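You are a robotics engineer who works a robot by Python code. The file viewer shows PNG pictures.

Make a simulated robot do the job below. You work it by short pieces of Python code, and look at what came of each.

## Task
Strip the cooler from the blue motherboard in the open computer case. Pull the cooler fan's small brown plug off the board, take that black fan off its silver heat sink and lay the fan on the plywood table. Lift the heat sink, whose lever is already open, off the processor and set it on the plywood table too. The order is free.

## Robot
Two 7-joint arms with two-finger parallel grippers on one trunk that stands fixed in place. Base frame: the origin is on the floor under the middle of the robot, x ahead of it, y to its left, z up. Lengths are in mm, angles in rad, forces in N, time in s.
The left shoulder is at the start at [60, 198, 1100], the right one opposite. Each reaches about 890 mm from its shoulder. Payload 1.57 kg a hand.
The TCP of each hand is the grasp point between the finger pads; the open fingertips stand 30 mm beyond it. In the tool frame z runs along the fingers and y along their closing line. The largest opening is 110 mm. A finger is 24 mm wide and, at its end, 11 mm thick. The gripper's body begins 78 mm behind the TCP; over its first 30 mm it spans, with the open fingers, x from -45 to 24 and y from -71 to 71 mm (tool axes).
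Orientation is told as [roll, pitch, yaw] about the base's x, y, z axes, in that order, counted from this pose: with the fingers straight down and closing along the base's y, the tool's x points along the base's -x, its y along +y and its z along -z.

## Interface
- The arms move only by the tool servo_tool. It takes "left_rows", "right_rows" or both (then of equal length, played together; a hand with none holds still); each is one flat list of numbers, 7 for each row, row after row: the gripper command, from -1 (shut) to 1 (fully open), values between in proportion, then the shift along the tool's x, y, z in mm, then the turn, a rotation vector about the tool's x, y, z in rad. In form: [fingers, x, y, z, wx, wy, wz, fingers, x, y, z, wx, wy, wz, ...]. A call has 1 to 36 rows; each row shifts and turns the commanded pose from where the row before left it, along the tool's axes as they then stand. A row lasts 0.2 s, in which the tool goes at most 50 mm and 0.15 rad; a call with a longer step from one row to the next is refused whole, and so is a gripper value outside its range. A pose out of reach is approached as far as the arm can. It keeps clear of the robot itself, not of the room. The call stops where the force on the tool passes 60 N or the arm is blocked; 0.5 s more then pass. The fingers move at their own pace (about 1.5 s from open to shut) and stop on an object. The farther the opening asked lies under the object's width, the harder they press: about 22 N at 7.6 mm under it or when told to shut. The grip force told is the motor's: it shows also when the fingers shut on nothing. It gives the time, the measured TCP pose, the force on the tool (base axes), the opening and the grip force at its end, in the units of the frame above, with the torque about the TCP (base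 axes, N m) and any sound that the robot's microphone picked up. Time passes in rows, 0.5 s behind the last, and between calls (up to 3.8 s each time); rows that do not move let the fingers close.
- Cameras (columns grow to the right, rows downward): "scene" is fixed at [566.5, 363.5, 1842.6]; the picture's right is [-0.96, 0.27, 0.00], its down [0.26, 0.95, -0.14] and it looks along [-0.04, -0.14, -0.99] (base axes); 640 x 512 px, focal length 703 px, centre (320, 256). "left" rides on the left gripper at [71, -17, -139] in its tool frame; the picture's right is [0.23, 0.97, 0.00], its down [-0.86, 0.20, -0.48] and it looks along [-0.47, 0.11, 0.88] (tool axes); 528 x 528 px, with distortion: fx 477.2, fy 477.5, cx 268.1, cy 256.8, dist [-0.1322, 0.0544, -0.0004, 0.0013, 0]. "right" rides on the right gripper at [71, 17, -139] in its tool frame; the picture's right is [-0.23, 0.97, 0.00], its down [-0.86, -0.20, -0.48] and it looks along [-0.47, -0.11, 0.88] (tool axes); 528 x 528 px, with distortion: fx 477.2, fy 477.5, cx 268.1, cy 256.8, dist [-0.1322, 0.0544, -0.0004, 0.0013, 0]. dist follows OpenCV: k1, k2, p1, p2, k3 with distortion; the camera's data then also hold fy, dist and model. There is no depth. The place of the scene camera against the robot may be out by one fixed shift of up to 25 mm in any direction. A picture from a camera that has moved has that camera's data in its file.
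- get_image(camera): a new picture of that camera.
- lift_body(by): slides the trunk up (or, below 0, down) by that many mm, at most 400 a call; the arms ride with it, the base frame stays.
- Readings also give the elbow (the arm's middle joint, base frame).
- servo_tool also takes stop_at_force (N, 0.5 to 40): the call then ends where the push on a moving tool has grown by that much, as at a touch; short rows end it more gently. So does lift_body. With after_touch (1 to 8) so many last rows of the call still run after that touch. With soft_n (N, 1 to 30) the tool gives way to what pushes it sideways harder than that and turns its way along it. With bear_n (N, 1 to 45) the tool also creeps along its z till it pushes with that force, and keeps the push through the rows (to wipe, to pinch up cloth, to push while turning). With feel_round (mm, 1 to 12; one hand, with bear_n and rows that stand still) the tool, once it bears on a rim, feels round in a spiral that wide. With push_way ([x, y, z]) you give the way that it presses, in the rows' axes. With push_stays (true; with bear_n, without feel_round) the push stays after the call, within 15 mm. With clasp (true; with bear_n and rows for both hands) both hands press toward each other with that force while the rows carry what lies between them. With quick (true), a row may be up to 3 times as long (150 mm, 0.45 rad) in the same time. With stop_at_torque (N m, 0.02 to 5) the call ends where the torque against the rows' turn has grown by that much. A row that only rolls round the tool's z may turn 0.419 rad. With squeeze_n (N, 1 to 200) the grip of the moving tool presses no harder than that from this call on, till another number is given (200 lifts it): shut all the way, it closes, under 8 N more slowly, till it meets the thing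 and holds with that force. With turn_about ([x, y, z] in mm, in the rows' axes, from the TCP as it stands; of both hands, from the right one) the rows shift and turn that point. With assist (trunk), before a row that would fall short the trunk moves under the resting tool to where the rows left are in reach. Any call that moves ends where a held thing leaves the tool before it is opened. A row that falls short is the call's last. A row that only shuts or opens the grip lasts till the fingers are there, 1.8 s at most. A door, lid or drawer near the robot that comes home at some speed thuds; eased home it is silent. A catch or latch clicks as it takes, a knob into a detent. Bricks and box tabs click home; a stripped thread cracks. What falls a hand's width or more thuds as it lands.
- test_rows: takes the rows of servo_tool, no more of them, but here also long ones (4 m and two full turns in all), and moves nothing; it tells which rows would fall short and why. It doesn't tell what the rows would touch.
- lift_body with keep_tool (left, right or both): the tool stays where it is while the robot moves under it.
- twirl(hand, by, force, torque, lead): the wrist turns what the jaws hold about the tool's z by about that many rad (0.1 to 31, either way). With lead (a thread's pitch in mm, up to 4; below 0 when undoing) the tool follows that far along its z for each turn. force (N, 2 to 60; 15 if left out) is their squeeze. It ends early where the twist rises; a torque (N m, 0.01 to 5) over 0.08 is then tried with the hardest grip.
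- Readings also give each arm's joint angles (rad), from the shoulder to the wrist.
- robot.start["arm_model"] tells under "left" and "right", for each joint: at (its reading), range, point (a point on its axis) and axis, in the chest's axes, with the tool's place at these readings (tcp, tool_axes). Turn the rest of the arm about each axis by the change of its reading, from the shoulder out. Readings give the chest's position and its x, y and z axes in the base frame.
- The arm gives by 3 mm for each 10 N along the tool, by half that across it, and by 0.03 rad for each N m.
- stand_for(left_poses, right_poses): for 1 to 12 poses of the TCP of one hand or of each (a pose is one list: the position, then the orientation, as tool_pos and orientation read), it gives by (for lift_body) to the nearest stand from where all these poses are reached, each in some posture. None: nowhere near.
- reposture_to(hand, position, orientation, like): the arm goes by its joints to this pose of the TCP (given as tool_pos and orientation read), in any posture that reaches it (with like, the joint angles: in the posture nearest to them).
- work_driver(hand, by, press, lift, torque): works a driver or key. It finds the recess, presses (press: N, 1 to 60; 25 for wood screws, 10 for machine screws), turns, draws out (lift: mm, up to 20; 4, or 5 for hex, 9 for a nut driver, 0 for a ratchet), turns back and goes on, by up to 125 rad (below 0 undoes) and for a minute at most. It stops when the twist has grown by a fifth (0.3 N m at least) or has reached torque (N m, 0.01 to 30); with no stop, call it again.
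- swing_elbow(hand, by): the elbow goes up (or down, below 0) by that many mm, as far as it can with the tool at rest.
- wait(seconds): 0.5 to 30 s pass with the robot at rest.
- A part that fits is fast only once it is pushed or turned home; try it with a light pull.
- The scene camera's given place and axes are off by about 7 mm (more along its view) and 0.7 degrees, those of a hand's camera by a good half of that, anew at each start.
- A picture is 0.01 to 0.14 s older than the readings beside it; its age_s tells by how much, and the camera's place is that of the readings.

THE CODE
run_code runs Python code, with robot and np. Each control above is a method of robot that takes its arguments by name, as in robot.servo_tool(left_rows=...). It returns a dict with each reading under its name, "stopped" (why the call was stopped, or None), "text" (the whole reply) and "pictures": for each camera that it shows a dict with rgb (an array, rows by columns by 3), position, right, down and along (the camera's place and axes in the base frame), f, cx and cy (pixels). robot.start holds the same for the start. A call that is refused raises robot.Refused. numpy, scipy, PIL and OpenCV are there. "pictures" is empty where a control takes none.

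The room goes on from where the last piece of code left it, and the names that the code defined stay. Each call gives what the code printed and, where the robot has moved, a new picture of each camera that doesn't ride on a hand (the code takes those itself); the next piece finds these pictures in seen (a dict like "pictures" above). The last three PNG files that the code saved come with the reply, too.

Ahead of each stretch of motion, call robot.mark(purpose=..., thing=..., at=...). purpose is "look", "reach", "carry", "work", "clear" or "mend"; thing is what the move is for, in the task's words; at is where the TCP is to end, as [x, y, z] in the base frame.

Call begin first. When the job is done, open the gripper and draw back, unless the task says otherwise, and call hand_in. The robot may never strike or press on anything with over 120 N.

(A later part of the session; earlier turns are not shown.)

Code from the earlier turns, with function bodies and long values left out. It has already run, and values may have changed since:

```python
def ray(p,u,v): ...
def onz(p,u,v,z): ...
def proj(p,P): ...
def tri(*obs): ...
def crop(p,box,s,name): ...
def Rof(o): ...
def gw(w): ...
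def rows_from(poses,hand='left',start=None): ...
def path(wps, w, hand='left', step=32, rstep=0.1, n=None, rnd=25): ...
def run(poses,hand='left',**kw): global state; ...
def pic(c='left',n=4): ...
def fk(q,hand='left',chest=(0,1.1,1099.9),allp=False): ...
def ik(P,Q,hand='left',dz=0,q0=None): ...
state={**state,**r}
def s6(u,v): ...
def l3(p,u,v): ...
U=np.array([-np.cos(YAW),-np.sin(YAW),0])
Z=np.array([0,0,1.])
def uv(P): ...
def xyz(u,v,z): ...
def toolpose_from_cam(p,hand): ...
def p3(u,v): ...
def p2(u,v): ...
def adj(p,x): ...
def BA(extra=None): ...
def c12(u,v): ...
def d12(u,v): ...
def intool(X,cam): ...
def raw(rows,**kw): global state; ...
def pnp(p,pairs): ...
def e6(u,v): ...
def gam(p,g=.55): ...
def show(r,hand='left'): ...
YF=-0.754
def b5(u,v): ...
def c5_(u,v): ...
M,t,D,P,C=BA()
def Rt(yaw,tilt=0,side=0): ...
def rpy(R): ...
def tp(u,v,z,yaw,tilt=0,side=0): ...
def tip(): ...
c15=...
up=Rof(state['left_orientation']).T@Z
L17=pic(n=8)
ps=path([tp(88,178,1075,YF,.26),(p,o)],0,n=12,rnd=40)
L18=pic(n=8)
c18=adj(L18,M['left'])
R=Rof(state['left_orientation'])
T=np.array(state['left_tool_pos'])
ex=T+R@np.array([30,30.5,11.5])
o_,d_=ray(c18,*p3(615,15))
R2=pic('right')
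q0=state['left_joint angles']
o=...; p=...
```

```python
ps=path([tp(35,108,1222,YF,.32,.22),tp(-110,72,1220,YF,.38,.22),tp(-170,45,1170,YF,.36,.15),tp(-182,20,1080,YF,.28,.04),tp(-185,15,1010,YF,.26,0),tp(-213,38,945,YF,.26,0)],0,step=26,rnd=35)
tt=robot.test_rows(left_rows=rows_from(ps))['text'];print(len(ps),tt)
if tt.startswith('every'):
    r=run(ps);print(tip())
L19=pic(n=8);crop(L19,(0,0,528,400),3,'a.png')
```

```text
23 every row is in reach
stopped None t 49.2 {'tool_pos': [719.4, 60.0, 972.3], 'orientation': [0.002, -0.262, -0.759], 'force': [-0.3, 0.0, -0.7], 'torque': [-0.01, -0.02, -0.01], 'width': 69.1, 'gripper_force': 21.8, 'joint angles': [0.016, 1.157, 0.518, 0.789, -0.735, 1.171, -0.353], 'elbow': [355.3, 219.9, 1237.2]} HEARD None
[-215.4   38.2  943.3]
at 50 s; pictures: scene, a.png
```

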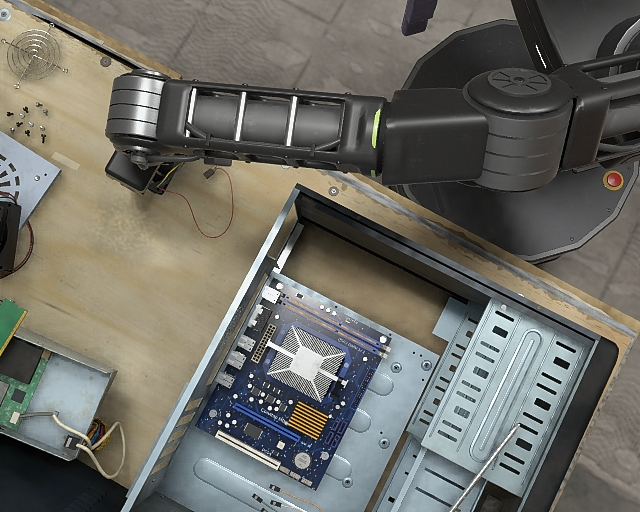

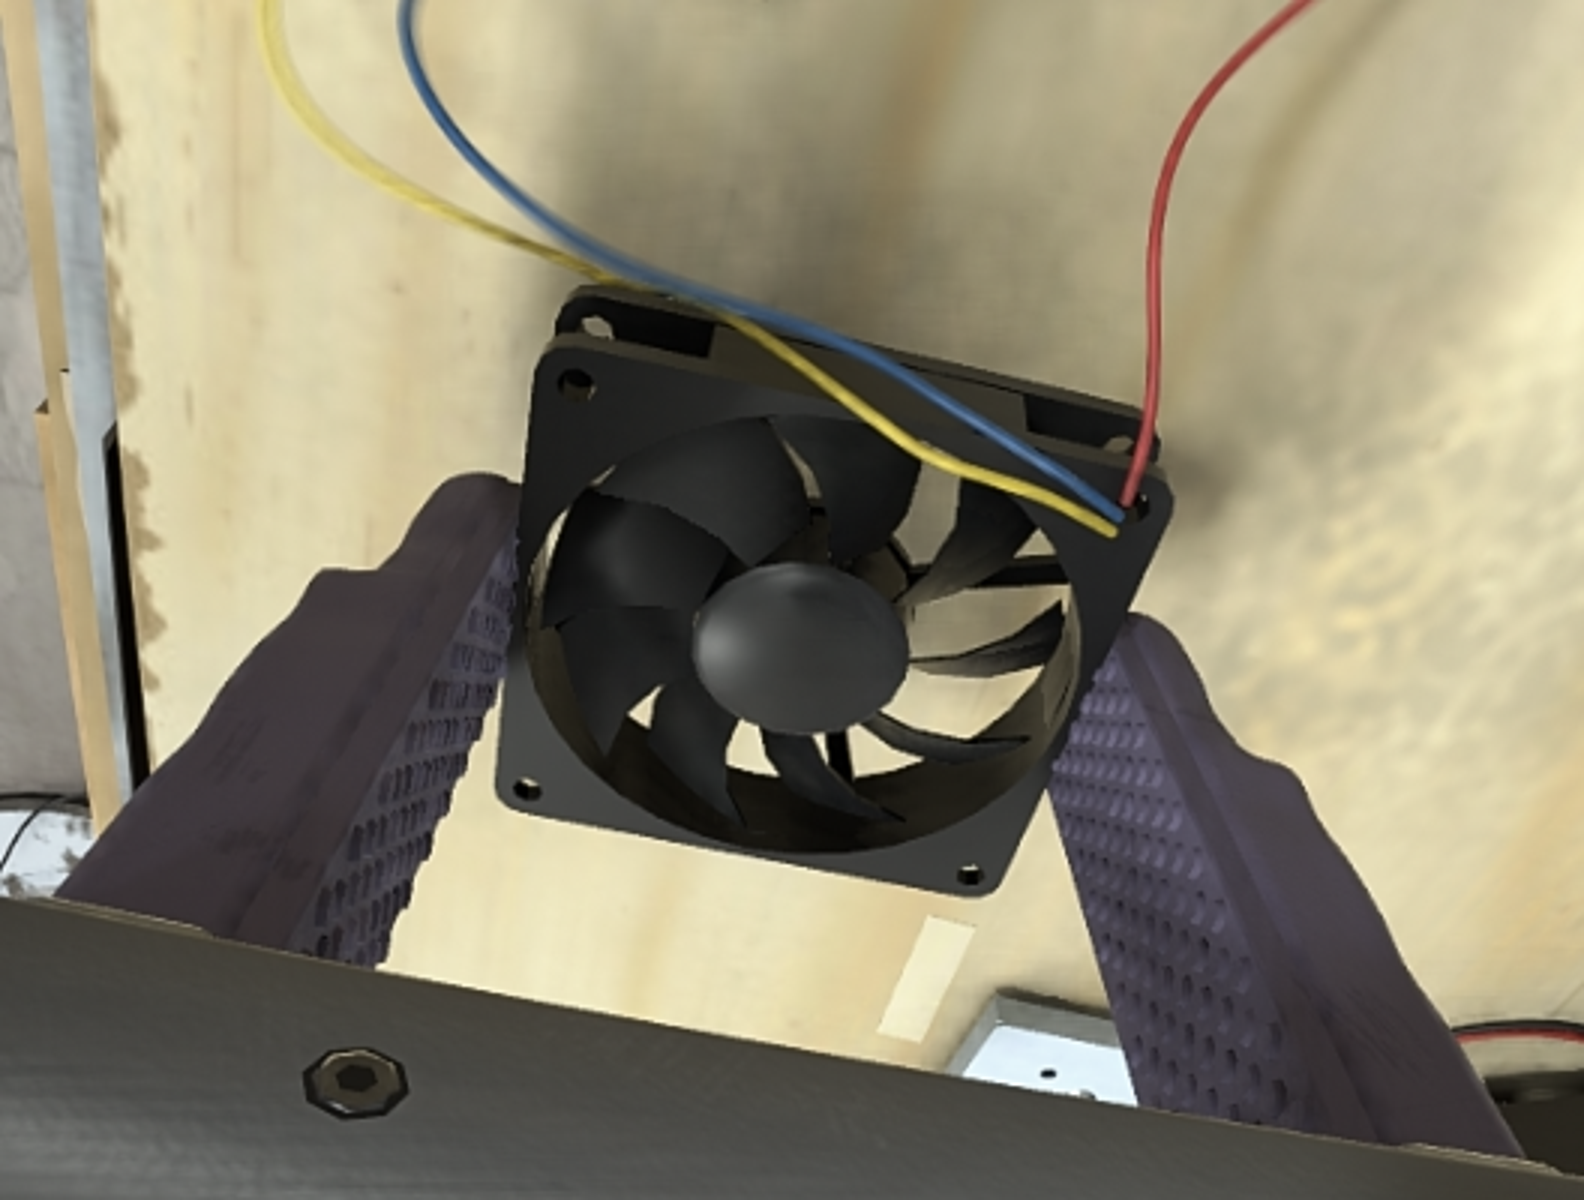

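```python
up=Rof(state['left_orientation']).T@Z
robot.mark(purpose='carry',thing="black fan",at=tp(-215,38,914,YF,.26)[0].tolist())
r=raw([[-1,*(-up*d),0,0,0] for d in (4,5,5,4,3,2,2,2,2,2,2,2,2,2,2)],stop_at_force=4);print(tip())
L20=pic(n=8);crop(L20,(0,0,528,400),3,'a.png')
S4=pic('scene',8);crop(S4,(240,300,380,430),8,'c.png');crop(S4,(80,100,300,280),5,'b.png')
```

```text
stopped stopped in row 15 (left hand): the force on the tool changed by as much as was asked; the commanded pose now lies on the row's line, as far along as the tool got t 53.9 {'tool_pos': [718.2, 60.4, 939.3], 'orientation': [0.002, -0.26, -0.759], 'force': [-0.1, 0.1, 0.0], 'torque': [-0.03, 0.01, -0.01], 'width': 69.1, 'gripper_force': 21.7, 'joint angles': [0.035, 1.19, 0.497, 0.82, -0.74, 1.107, -0.346], 'elbow': [359.2, 221.1, 1222.4]} HEARD None
[-206.5   37.7  939.3]
[-214.2   37.7  910.3]
at 54 s; pictures: scene, a.png, c.png, b.png
```

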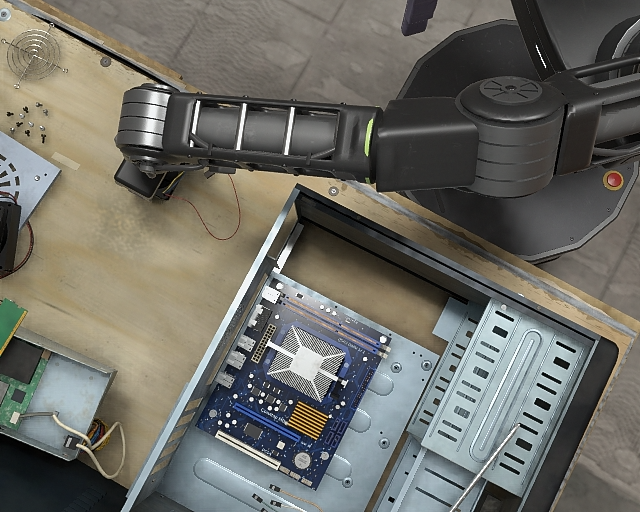

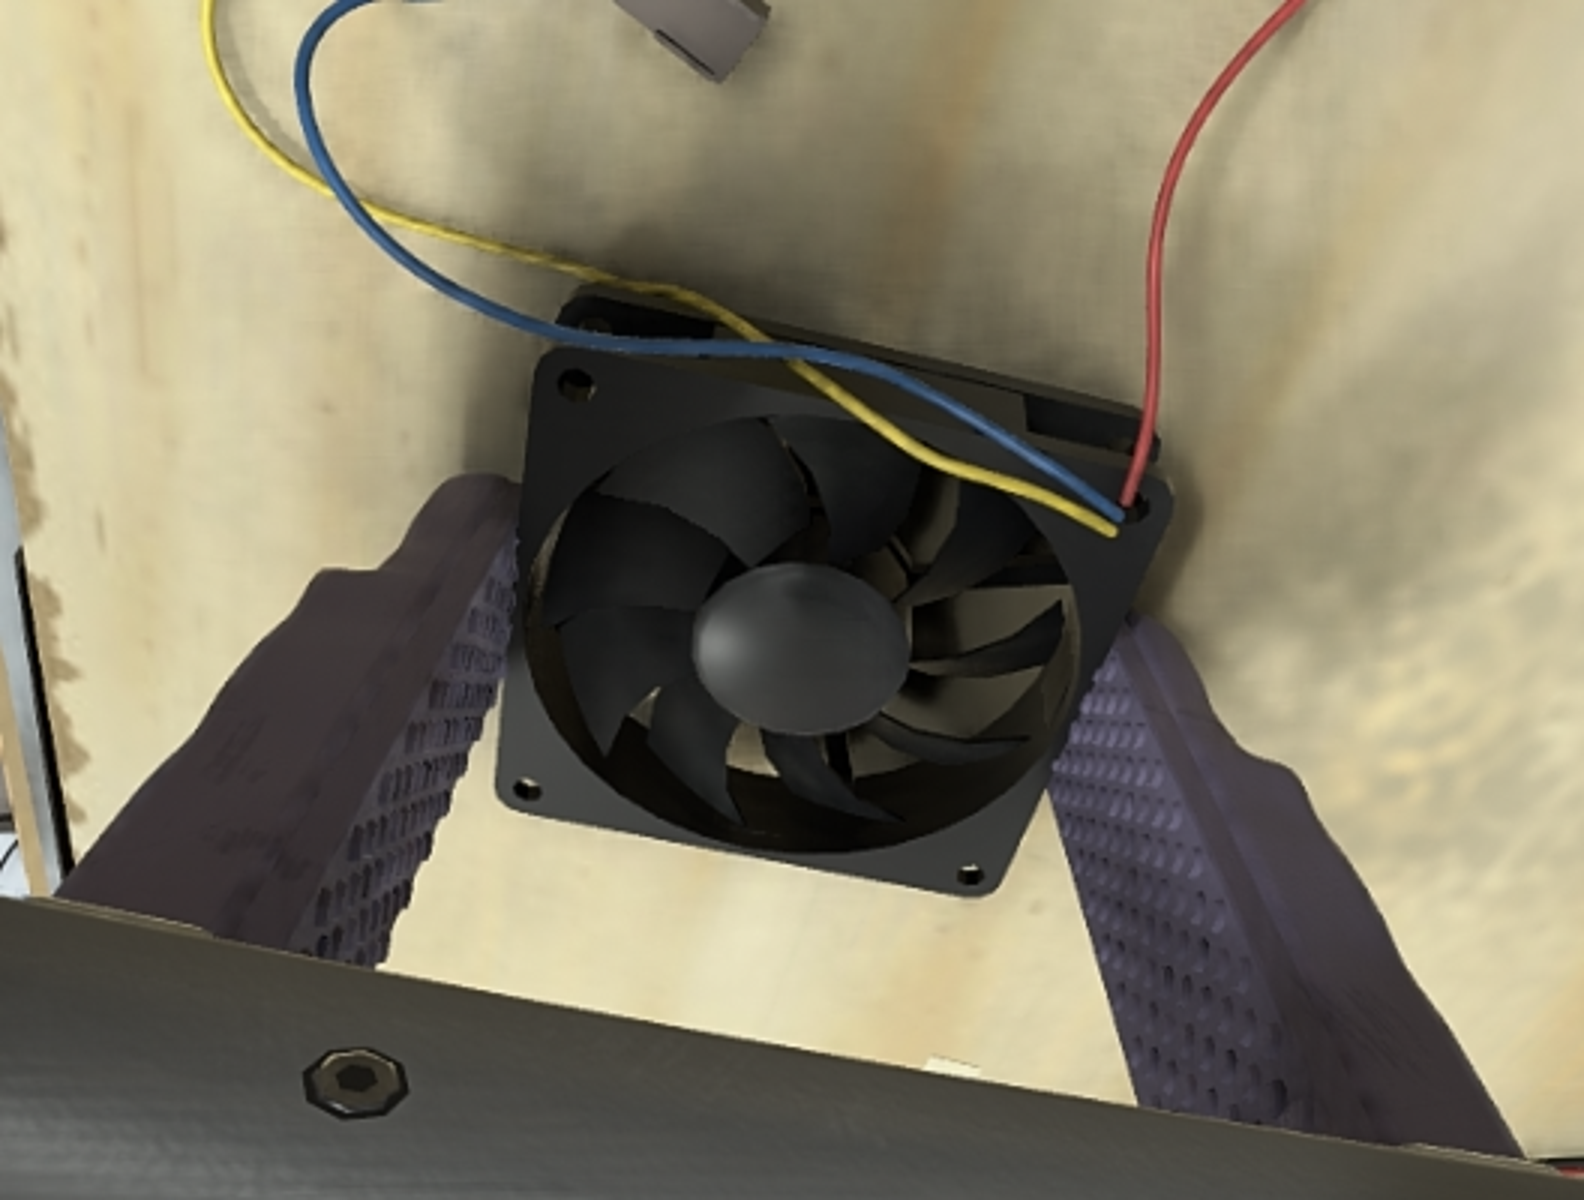

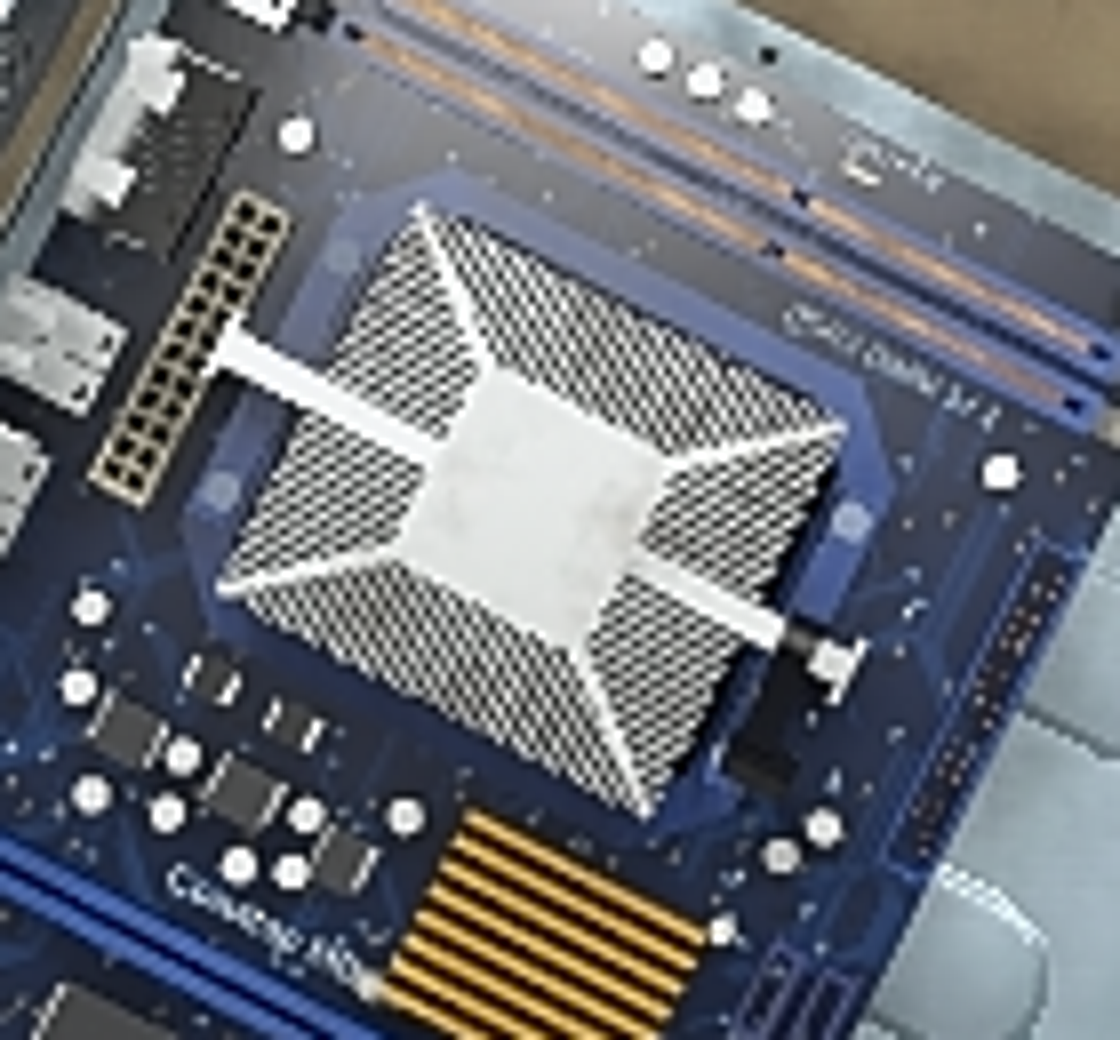

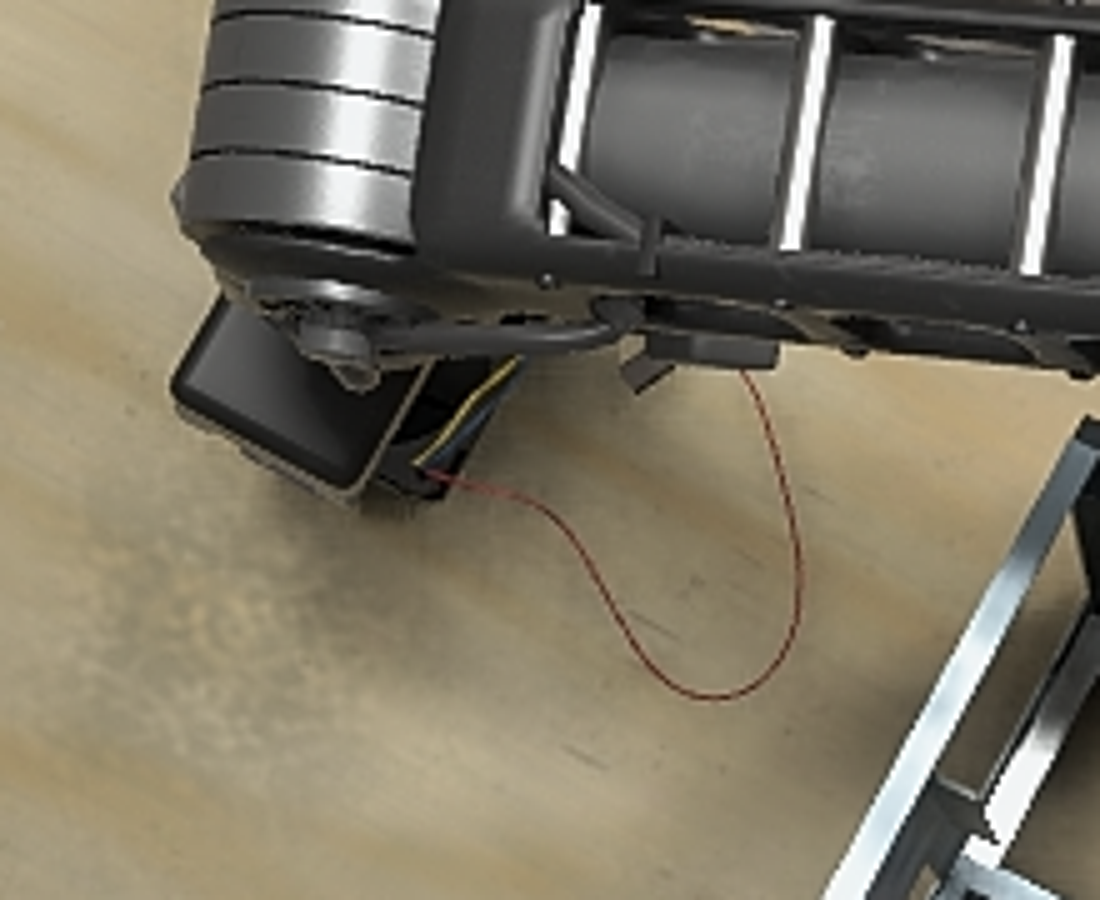

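```python
def s8(u,v): return (240+u/8-.5,300+v/8-.5)
cs=[onz(C['S'],*s8(*a),959) for a in [(420,203),(848,425),(648,818),(218,590)]];print([uv(c) for c in cs],uv(np.mean(cs,0)))
X,e=tri((C['S'],*s8(472,814)),(C['L14'],*p3(1092,477)),(c15,*p3(1160,477)),(C['L13'],*p3(1400,977)));print('orange',uv(X),e)
X,e=tri((C['S'],*s8(472,814)),(C['L14'],*p3(1092,477)),(c15,*p3(1160,477)));print('orange',uv(X),e)
print('red',[uv(onz(C['S'],80+a/5,100+b/5,905)) for a,b in [(550,515),(650,665),(715,698),(790,640),(790,500)]])
print('cam corner',[uv(onz(C['S'],80+778/5,100+368/5,z)) for z in (1040,1070)])
q0=state['left_joint angles']
for a in [(89,182,1080,YF,.26),(70,170,1130,-.6,.3,.05),(0,160,1135,-.35,.36,.03),(-80,160,1130,0,.42),(-125,160,1090,.2,.42),(-128,160,1020,.2,.33),(-128,160,960,.2,.26),(-128,160,920,.2,.26)]:
    p,o=tp(*a);q,e=ik(p,Rof(o),dz=40,q0=q0);print(a,q,round(e,1))
```

```text
[array([ 55.9, 147.6, 959. ]), array([131. , 148.1, 959. ]), array([130.4, 215.7, 959. ]), array([ 55.3, 214.9, 959. ])] [ 93.2 181.6 959. ]
orange [107.  230.4 937.9] [1.9, 1.4, 1.1, 4.1]
orange [105.9 229.7 936. ] [0.6, 0.4, 0.5]
red [array([-147.1,   62.2,  905. ]), array([-103.1,   86.5,  905. ]), array([-83.1,  86.6, 905. ]), array([-72.5,  63.3, 905. ]), array([-90.6,  29. , 905. ])]
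cam corner [array([ -78.9,   21.9, 1040. ]), array([ -71.8,   27.2, 1070. ])]
(89, 182, 1080, -0.754, 0.26) [ 0.64   0.513  0.582  1.203 -0.426  1.298 -0.86 ] 0.0
(70, 170, 1130, -0.6, 0.3, 0.05) [ 0.534  0.395  0.51   1.256 -0.395  1.253 -0.655] 0.0
(0, 160, 1135, -0.35, 0.36, 0.03) [ 0.374  0.464  0.49   1.222 -0.499  1.183 -0.256] 0.0
(-80, 160, 1130, 0, 0.42) [ 0.138  0.621  0.393  1.076 -0.667  1.151  0.246] 0.0
(-125, 160, 1090, 0.2, 0.42) [ 0.004  0.795  0.303  0.936 -0.759  1.156  0.518] 0.0
(-128, 160, 1020, 0.2, 0.33) [ 0.031  0.925  0.291  0.874 -0.737  1.154  0.495] 0.0
(-128, 160, 960, 0.2, 0.26) [ 0.055  1.051  0.289  0.794 -0.726  1.158  0.465] 0.0
(-128, 160, 920, 0.2, 0.26) [ 0.073  1.087  0.264  0.838 -0.73   1.075  0.486] 0.0
at 54 s; pictures: none, as the robot has not moved
```

```python
robot.mark(purpose='clear',thing="black fan",at=tp(-212,39,990,YF,.26)[0].tolist())
here=(np.array(state['left_tool_pos']),Rof(state['left_orientation']),86)
ps=[here]+path([tp(-212,39,990,YF,.26)],86,n=6)
r=run(ps);print(tip())
L21=pic(n=4);crop(L21,(0,0,528,400),2,'b.png')
robot.mark(purpose='reach',thing="silver heat sink",at=tp(89.5,182,944,YF,.26)[0].tolist())
ps=path([tp(-180,58,1118,YF,.32,.04),tp(-60,125,1125,YF,.3,.04),tp(75,178,1115,YF,.28,.02),tp(89.5,182,1040,YF,.26),tp(89.5,182,980,YF,.26)],86,step=32,rnd=50)
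tt=robot.test_rows(left_rows=rows_from(ps))['text'];print(len(ps),tt)
print([uv(p+30*R[:,2]) for p,R,w in ps])
if tt.startswith('every') and not r['stopped']:
    r=run(ps);print(tip())
L22=pic(n=8);crop(L22,(0,0,528,400),3,'a.png')
```

```text
stopped None t 56.8 {'tool_pos': [719.7, 64.6, 1018.7], 'orientation': [0.0, -0.262, -0.749], 'force': [0.6, 0.1, 0.2], 'torque': [0.0, 0.02, 0.03], 'width': 86.3, 'gripper_force': 0.1, 'joint angles': [-0.021, 1.117, 0.51, 0.717, -0.698, 1.265, -0.372], 'elbow': [349.2, 212.5, 1248.6]} HEARD None
[-212.5   41.8  989.7]
19 every row is in reach
[array([-210. ,   43.1,  999.7]), array([-205. ,   45.6, 1019.6]), array([-197.4,   49.3, 1049.5]), array([-189.3,   53.4, 1079.2]), array([-174.1,   61.5, 1104.6]), array([-150.1,   74.7, 1118.3]), array([-123.1,   89.8, 1121.3]), array([ -95.9,  104.9, 1122.9]), array([ -68.2,  119.1, 1123.5]), array([ -40. ,  132.2, 1123. ]), array([ -11.4,  144.1, 1121.4]), array([  17.5,  155.4, 1119.3]), array([  46.2,  166.6, 1115.4]), array([  71.4,  176.2, 1100.7]), array([  83.1,  180.2, 1072.7]), array([  87.7,  181.5, 1042. ]), array([  89.5,  182. , 1011. ]), array([ 89.5, 182. , 990.3]), array([ 89.5, 182. , 980. ])]
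stopped None t 61.6 {'tool_pos': [592.0, 369.3, 1009.3], 'orientation': [-0.004, -0.263, -0.75], 'force': [-0.1, -1.1, -0.2], 'torque': [-0.01, 0.02, 0.03], 'width': 86.3, 'gripper_force': 0.0, 'joint angles': [0.721, 0.579, 0.572, 1.393, -0.476, 1.054, -0.846], 'elbow': [221.6, 390.0, 1329.3]} HEARD None
[ 87.7 179.4 980.3]
at 62 s; pictures: scene, b.png, a.png
```

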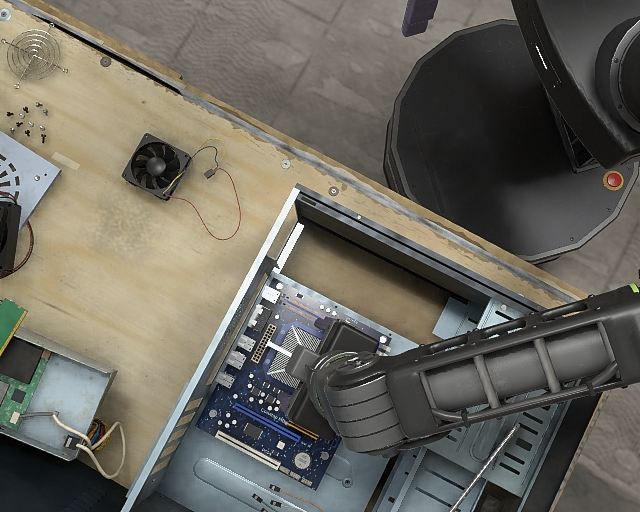

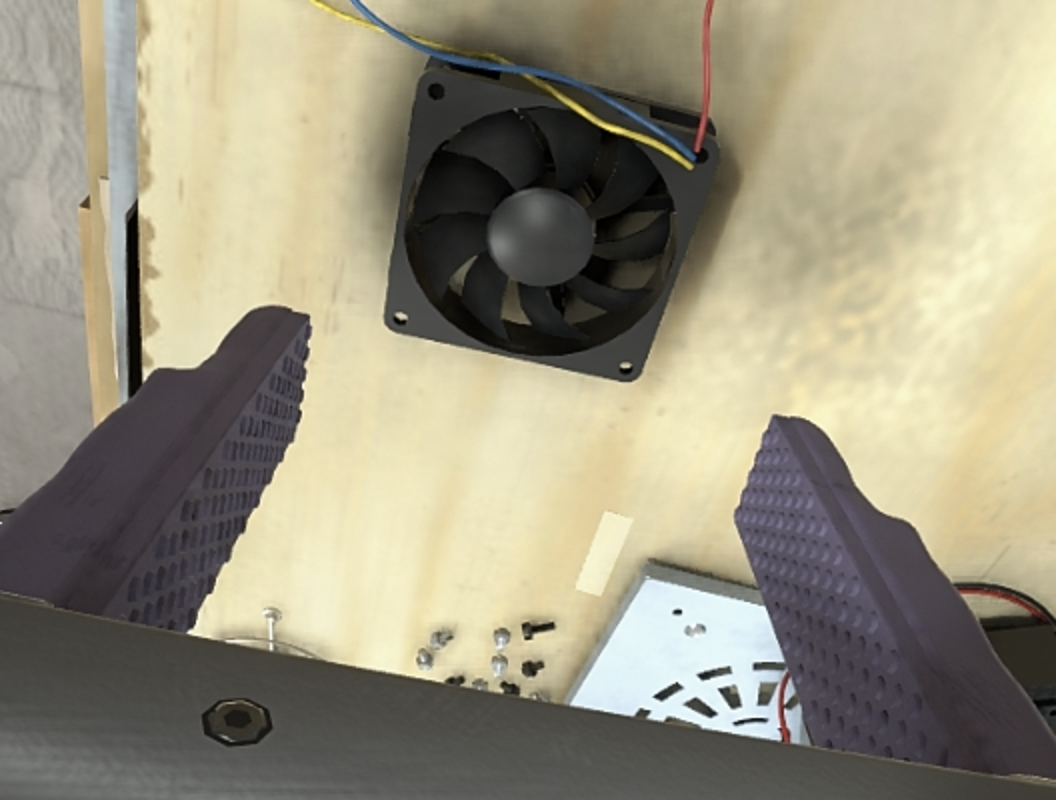

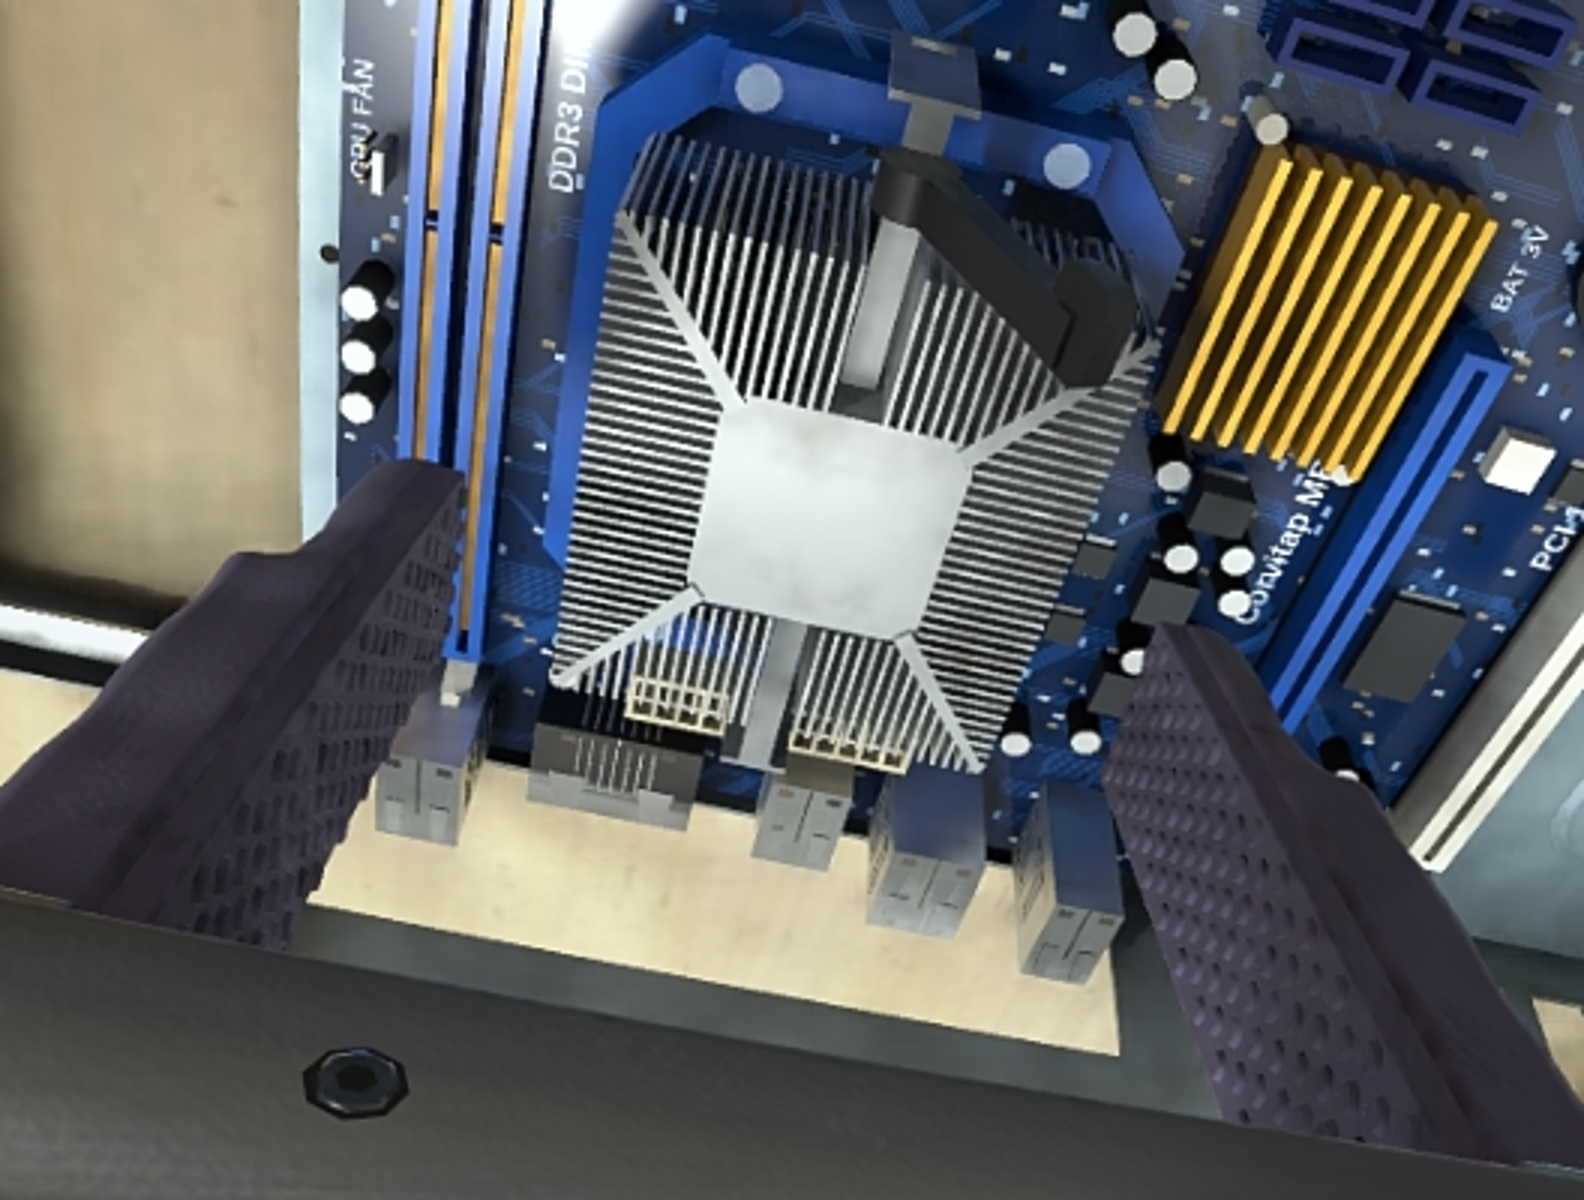

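```python
c22=pnp(L22,[(k,p3(*a)) for k,a in {'pin1':(758,88),'pin2':(1066,165),'cap1':(359,301),'cap2':(358,355),'cap3':(357,406),'cap6':(1271,129),'key1':(432,221),'key2':(497,234),'hole1':(330,253)}.items()])
cs=[onz(c22,*p3(*a),959.3) for a in [(620,210),(1158,342),(980,772),(553,686)]];HC=np.mean(cs,0);print([uv(c) for c in cs],uv(HC),[intool(c,c22) for c in cs])
d=intool(HC-17*Z-2*U,c22)-[0,0,30];print(d)
up=Rof(state['left_orientation']).T@Z;dv=(d@up)*up;dl=d-dv
g=gw(82)
r=raw([[g,*(dv*f+dl*h),0,0,0] for f,h in zip((.1,.17,.19,.19,.17,.12,.06),(.3,.4,.3,0,0,0,0))],stop_at_force=8);print(tip())
L23=pic(n=4);crop(L23,(0,0,528,400),3,'a.png')
```

```text
pnp [ 0.496  0.788  0.144  0.001 -0.001  0.001] 12.33262046924867
[array([130.5, 149.3, 959.3]), array([129.7, 216.2, 959.3]), array([ 54.3, 216.1, 959.3]), array([ 54.4, 148.7, 959.3])] [ 92.2 182.6 959.3] [array([ 44.697, -32.259,  39.241]), array([44.466, 34.551, 39.179]), array([-28.316,  35.196,  58.817]), array([-28.745, -32.203,  59.059])]
[10.523  1.369 36.008]
stopped None t 63.7 {'tool_pos': [591.1, 374.0, 970.7], 'orientation': [-0.004, -0.263, -0.75], 'force': [0.4, 0.1, -0.4], 'torque': [-0.03, -0.02, 0.02], 'width': 82.3, 'gripper_force': 0.1, 'joint angles': [0.731, 0.628, 0.545, 1.421, -0.496, 0.979, -0.853], 'elbow': [225.3, 393.9, 1314.1]} HEARD None
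[ 99.4 182.4 970.7]
[ 91.6 182.2 941.7]
at 64 s; pictures: scene, a.png
```

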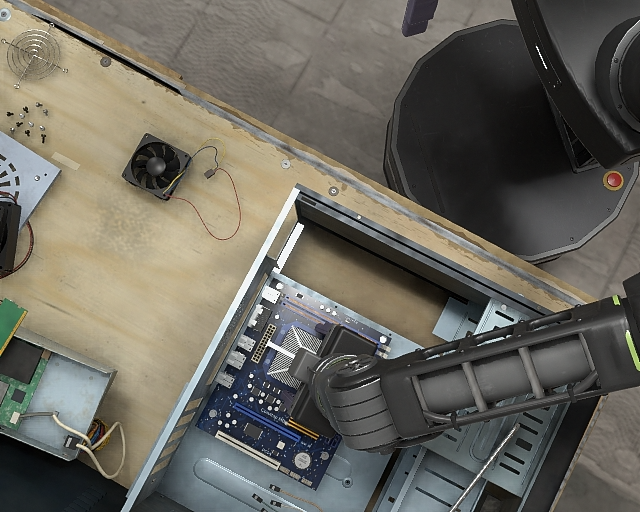

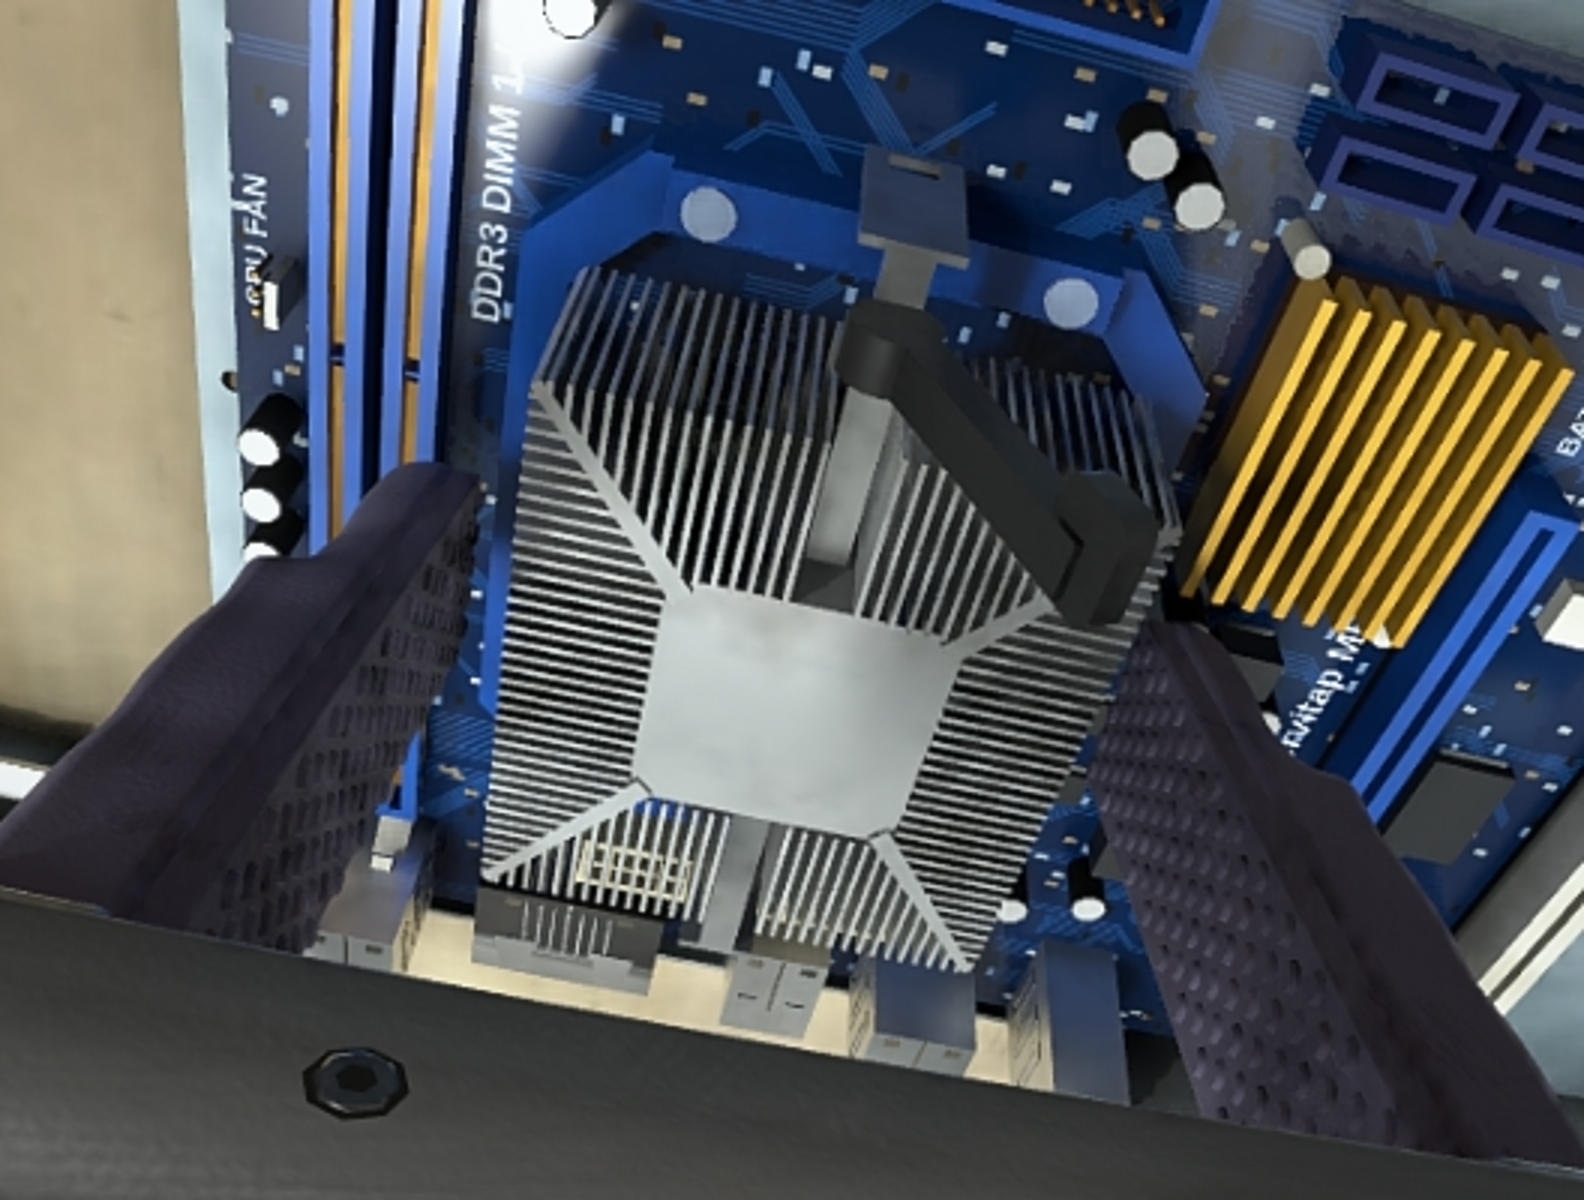

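```python
r=raw([[-1,0,0,0,0,0,0]]*2)
if 60<r['left_width']<72:
    up=Rof(state['left_orientation']).T@Z
    robot.mark(purpose='work',thing="silver heat sink",at=(np.array(state['left_tool_pos'])+32*Z).tolist())
    r=raw([[-1,*(up*d),0,0,0] for d in (2,2,3,3,4,4,5,5,4)],stop_at_force=35);print(tip())
L24=pic(n=4);crop(L24,(0,0,528,400),3,'a.png')
```

```text
stopped None t 65.5 {'tool_pos': [590.7, 374.2, 970.4], 'orientation': [-0.006, -0.26, -0.751], 'force': [-0.8, 0.6, 0.2], 'mean force': [-0.26, -0.09, 0.2], 'torque': [-0.03, 0.06, -0.1], 'width': 67.3, 'gripper_force': 21.9, 'joint angles': [0.73, 0.628, 0.545, 1.419, -0.497, 0.983, -0.853], 'elbow': [225.3, 393.9, 1314.1]} HEARD None
[ 99.8 182.3 970.4]
stopped None t 68.3 {'tool_pos': [590.1, 372.2, 1003.2], 'orientation': [-0.008, -0.261, -0.752], 'force': [0.0, 0.0, -1.9], 'torque': [-0.01, 0.01, 0.0], 'width': 67.3, 'gripper_force': 22.2, 'joint angles': [0.717, 0.583, 0.559, 1.396, -0.469, 1.047, -0.855], 'elbow': [219.6, 389.4, 1326.8]} HEARD pop
[  98.9  180.4 1003.2]
[ 91.2 180.1 974.2]
at 68 s; pictures: scene, a.png
```

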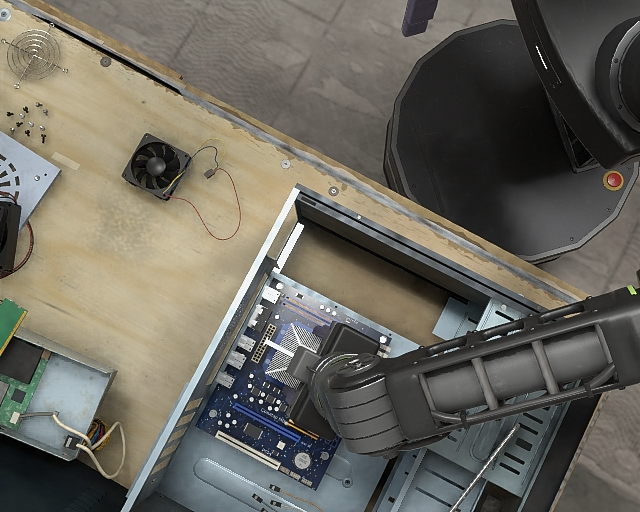

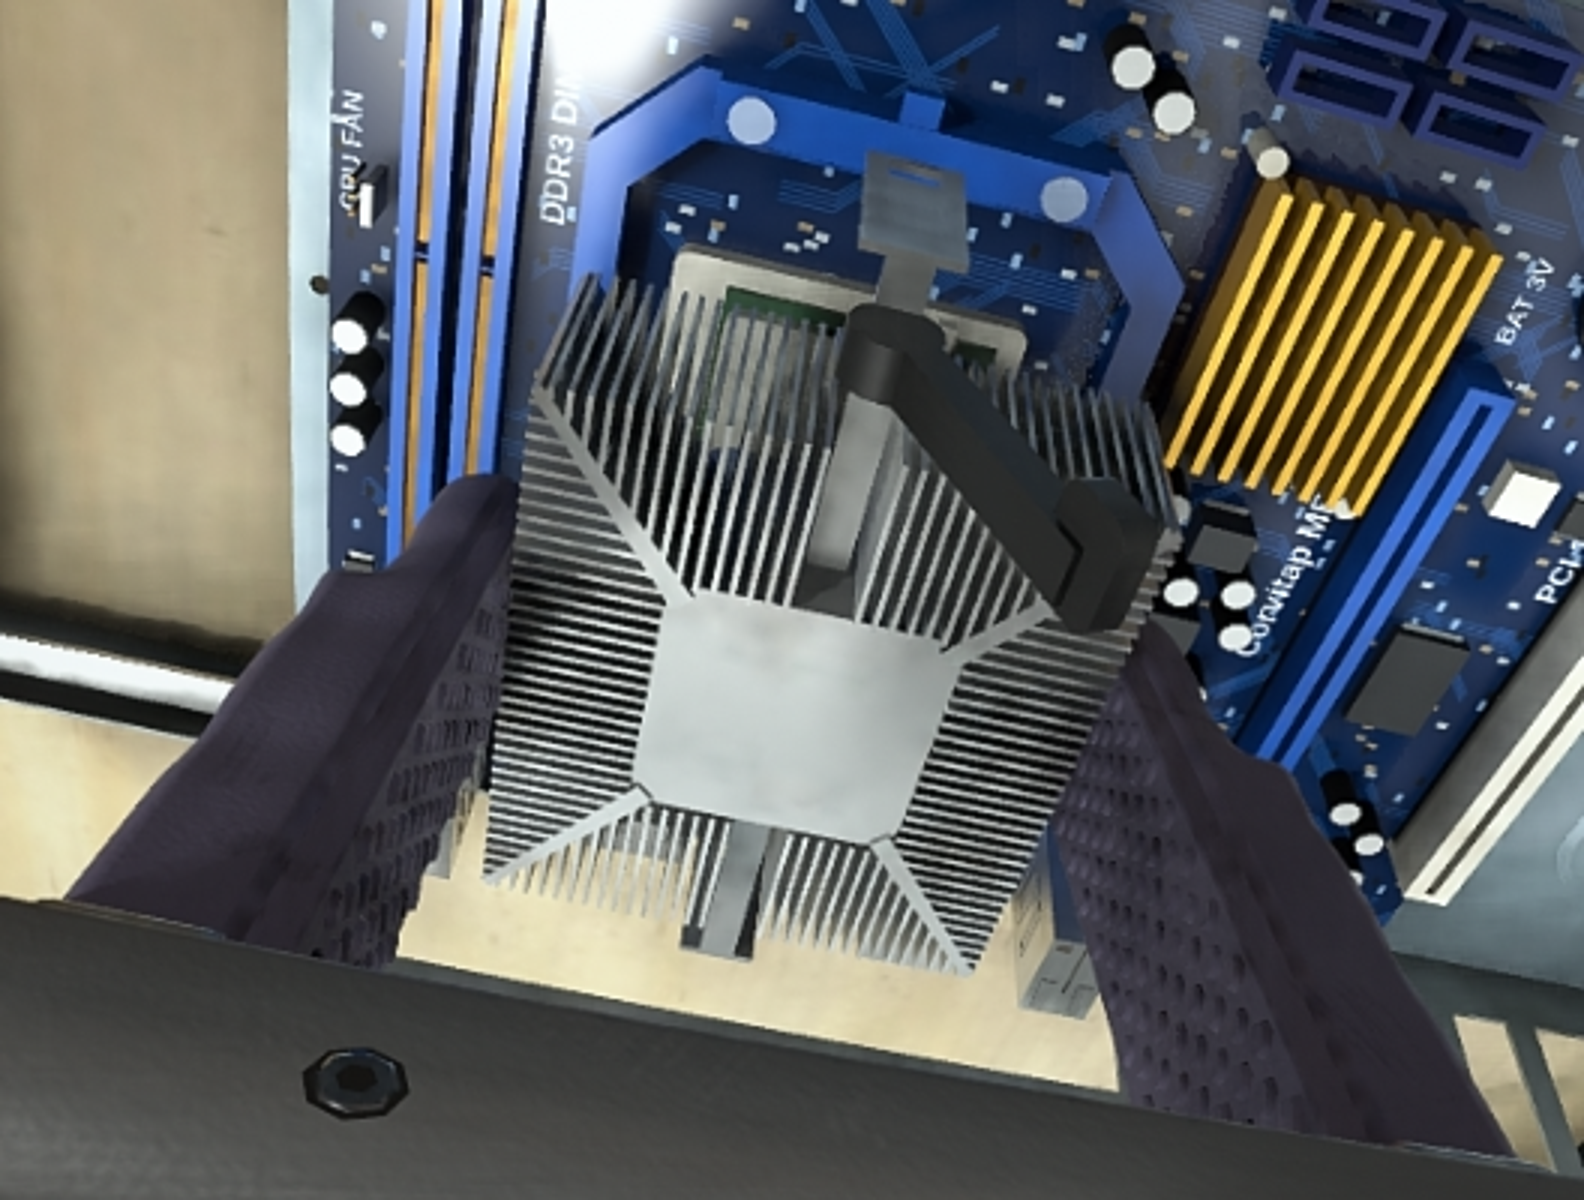

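```python
wp=[tp(90,180,1122,YF,.28,.02),tp(20,165,1142,-.4,.35,.03),tp(-80,160,1138,0,.40),tp(-128,162,1100,.2,.41),tp(-132,165,1020,.2,.33),tp(-132,165,965,.2,.26),tp(-132,165,938,.2,.26)]
ps=path(wp,0,step=27,rstep=.09,rnd=35)
pts=np.array([[x,y,z] for x in (50,105) for y in (-42,8) for z in (-175,-118)]+[[x,y,z] for x in (-45,24) for y in (-71,71) for z in (-150,-78)]+[[x*.966-dz*.257,y,30-x*.257-dz*.966] for x,y in [(62,8),(62,-8),(-62,8),(-62,-8),(39,34),(39,-34),(-39,34),(-39,-34)] for dz in (-20,18)])
cl=[]
for p,R,w in ps:
    W=np.array([uv(p+R@a) for a in pts]);cl.append(round(float(np.min(np.hypot(np.maximum(np.abs(W[:,0]+4)-6,0),np.maximum(W[:,2]-1073,0))))))
tt=robot.test_rows(left_rows=rows_from(ps))['text'];print(len(ps),tt,cl)
if tt.startswith('every') and min(cl)>15:
    robot.mark(purpose='carry',thing="silver heat sink",at=tp(-132,165,919,.2,.26)[0].tolist())
    r=run(ps);print(tip())
    L25=pic(n=4);crop(L25,(0,0,528,400),3,'a.png')
```

```text
24 every row is in reach [27, 27, 27, 26, 26, 26, 34, 41, 45, 51, 46, 43, 39, 36, 41, 51, 64, 69, 70, 50, 36, 34, 34, 34]
stopped None t 73.6 {'tool_pos': [741.1, 202.6, 968.2], 'orientation': [0.002, -0.269, 0.201], 'force': [0.0, -0.2, -0.6], 'torque': [-0.01, 0.02, 0.0], 'width': 67.3, 'gripper_force': 22.1, 'joint angles': [0.087, 1.082, 0.339, 0.805, -0.792, 1.127, 0.492], 'elbow': [345.2, 250.1, 1241.4]} HEARD None
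[-131.7  164.4  939.3]
at 74 s; pictures: scene, a.png
```

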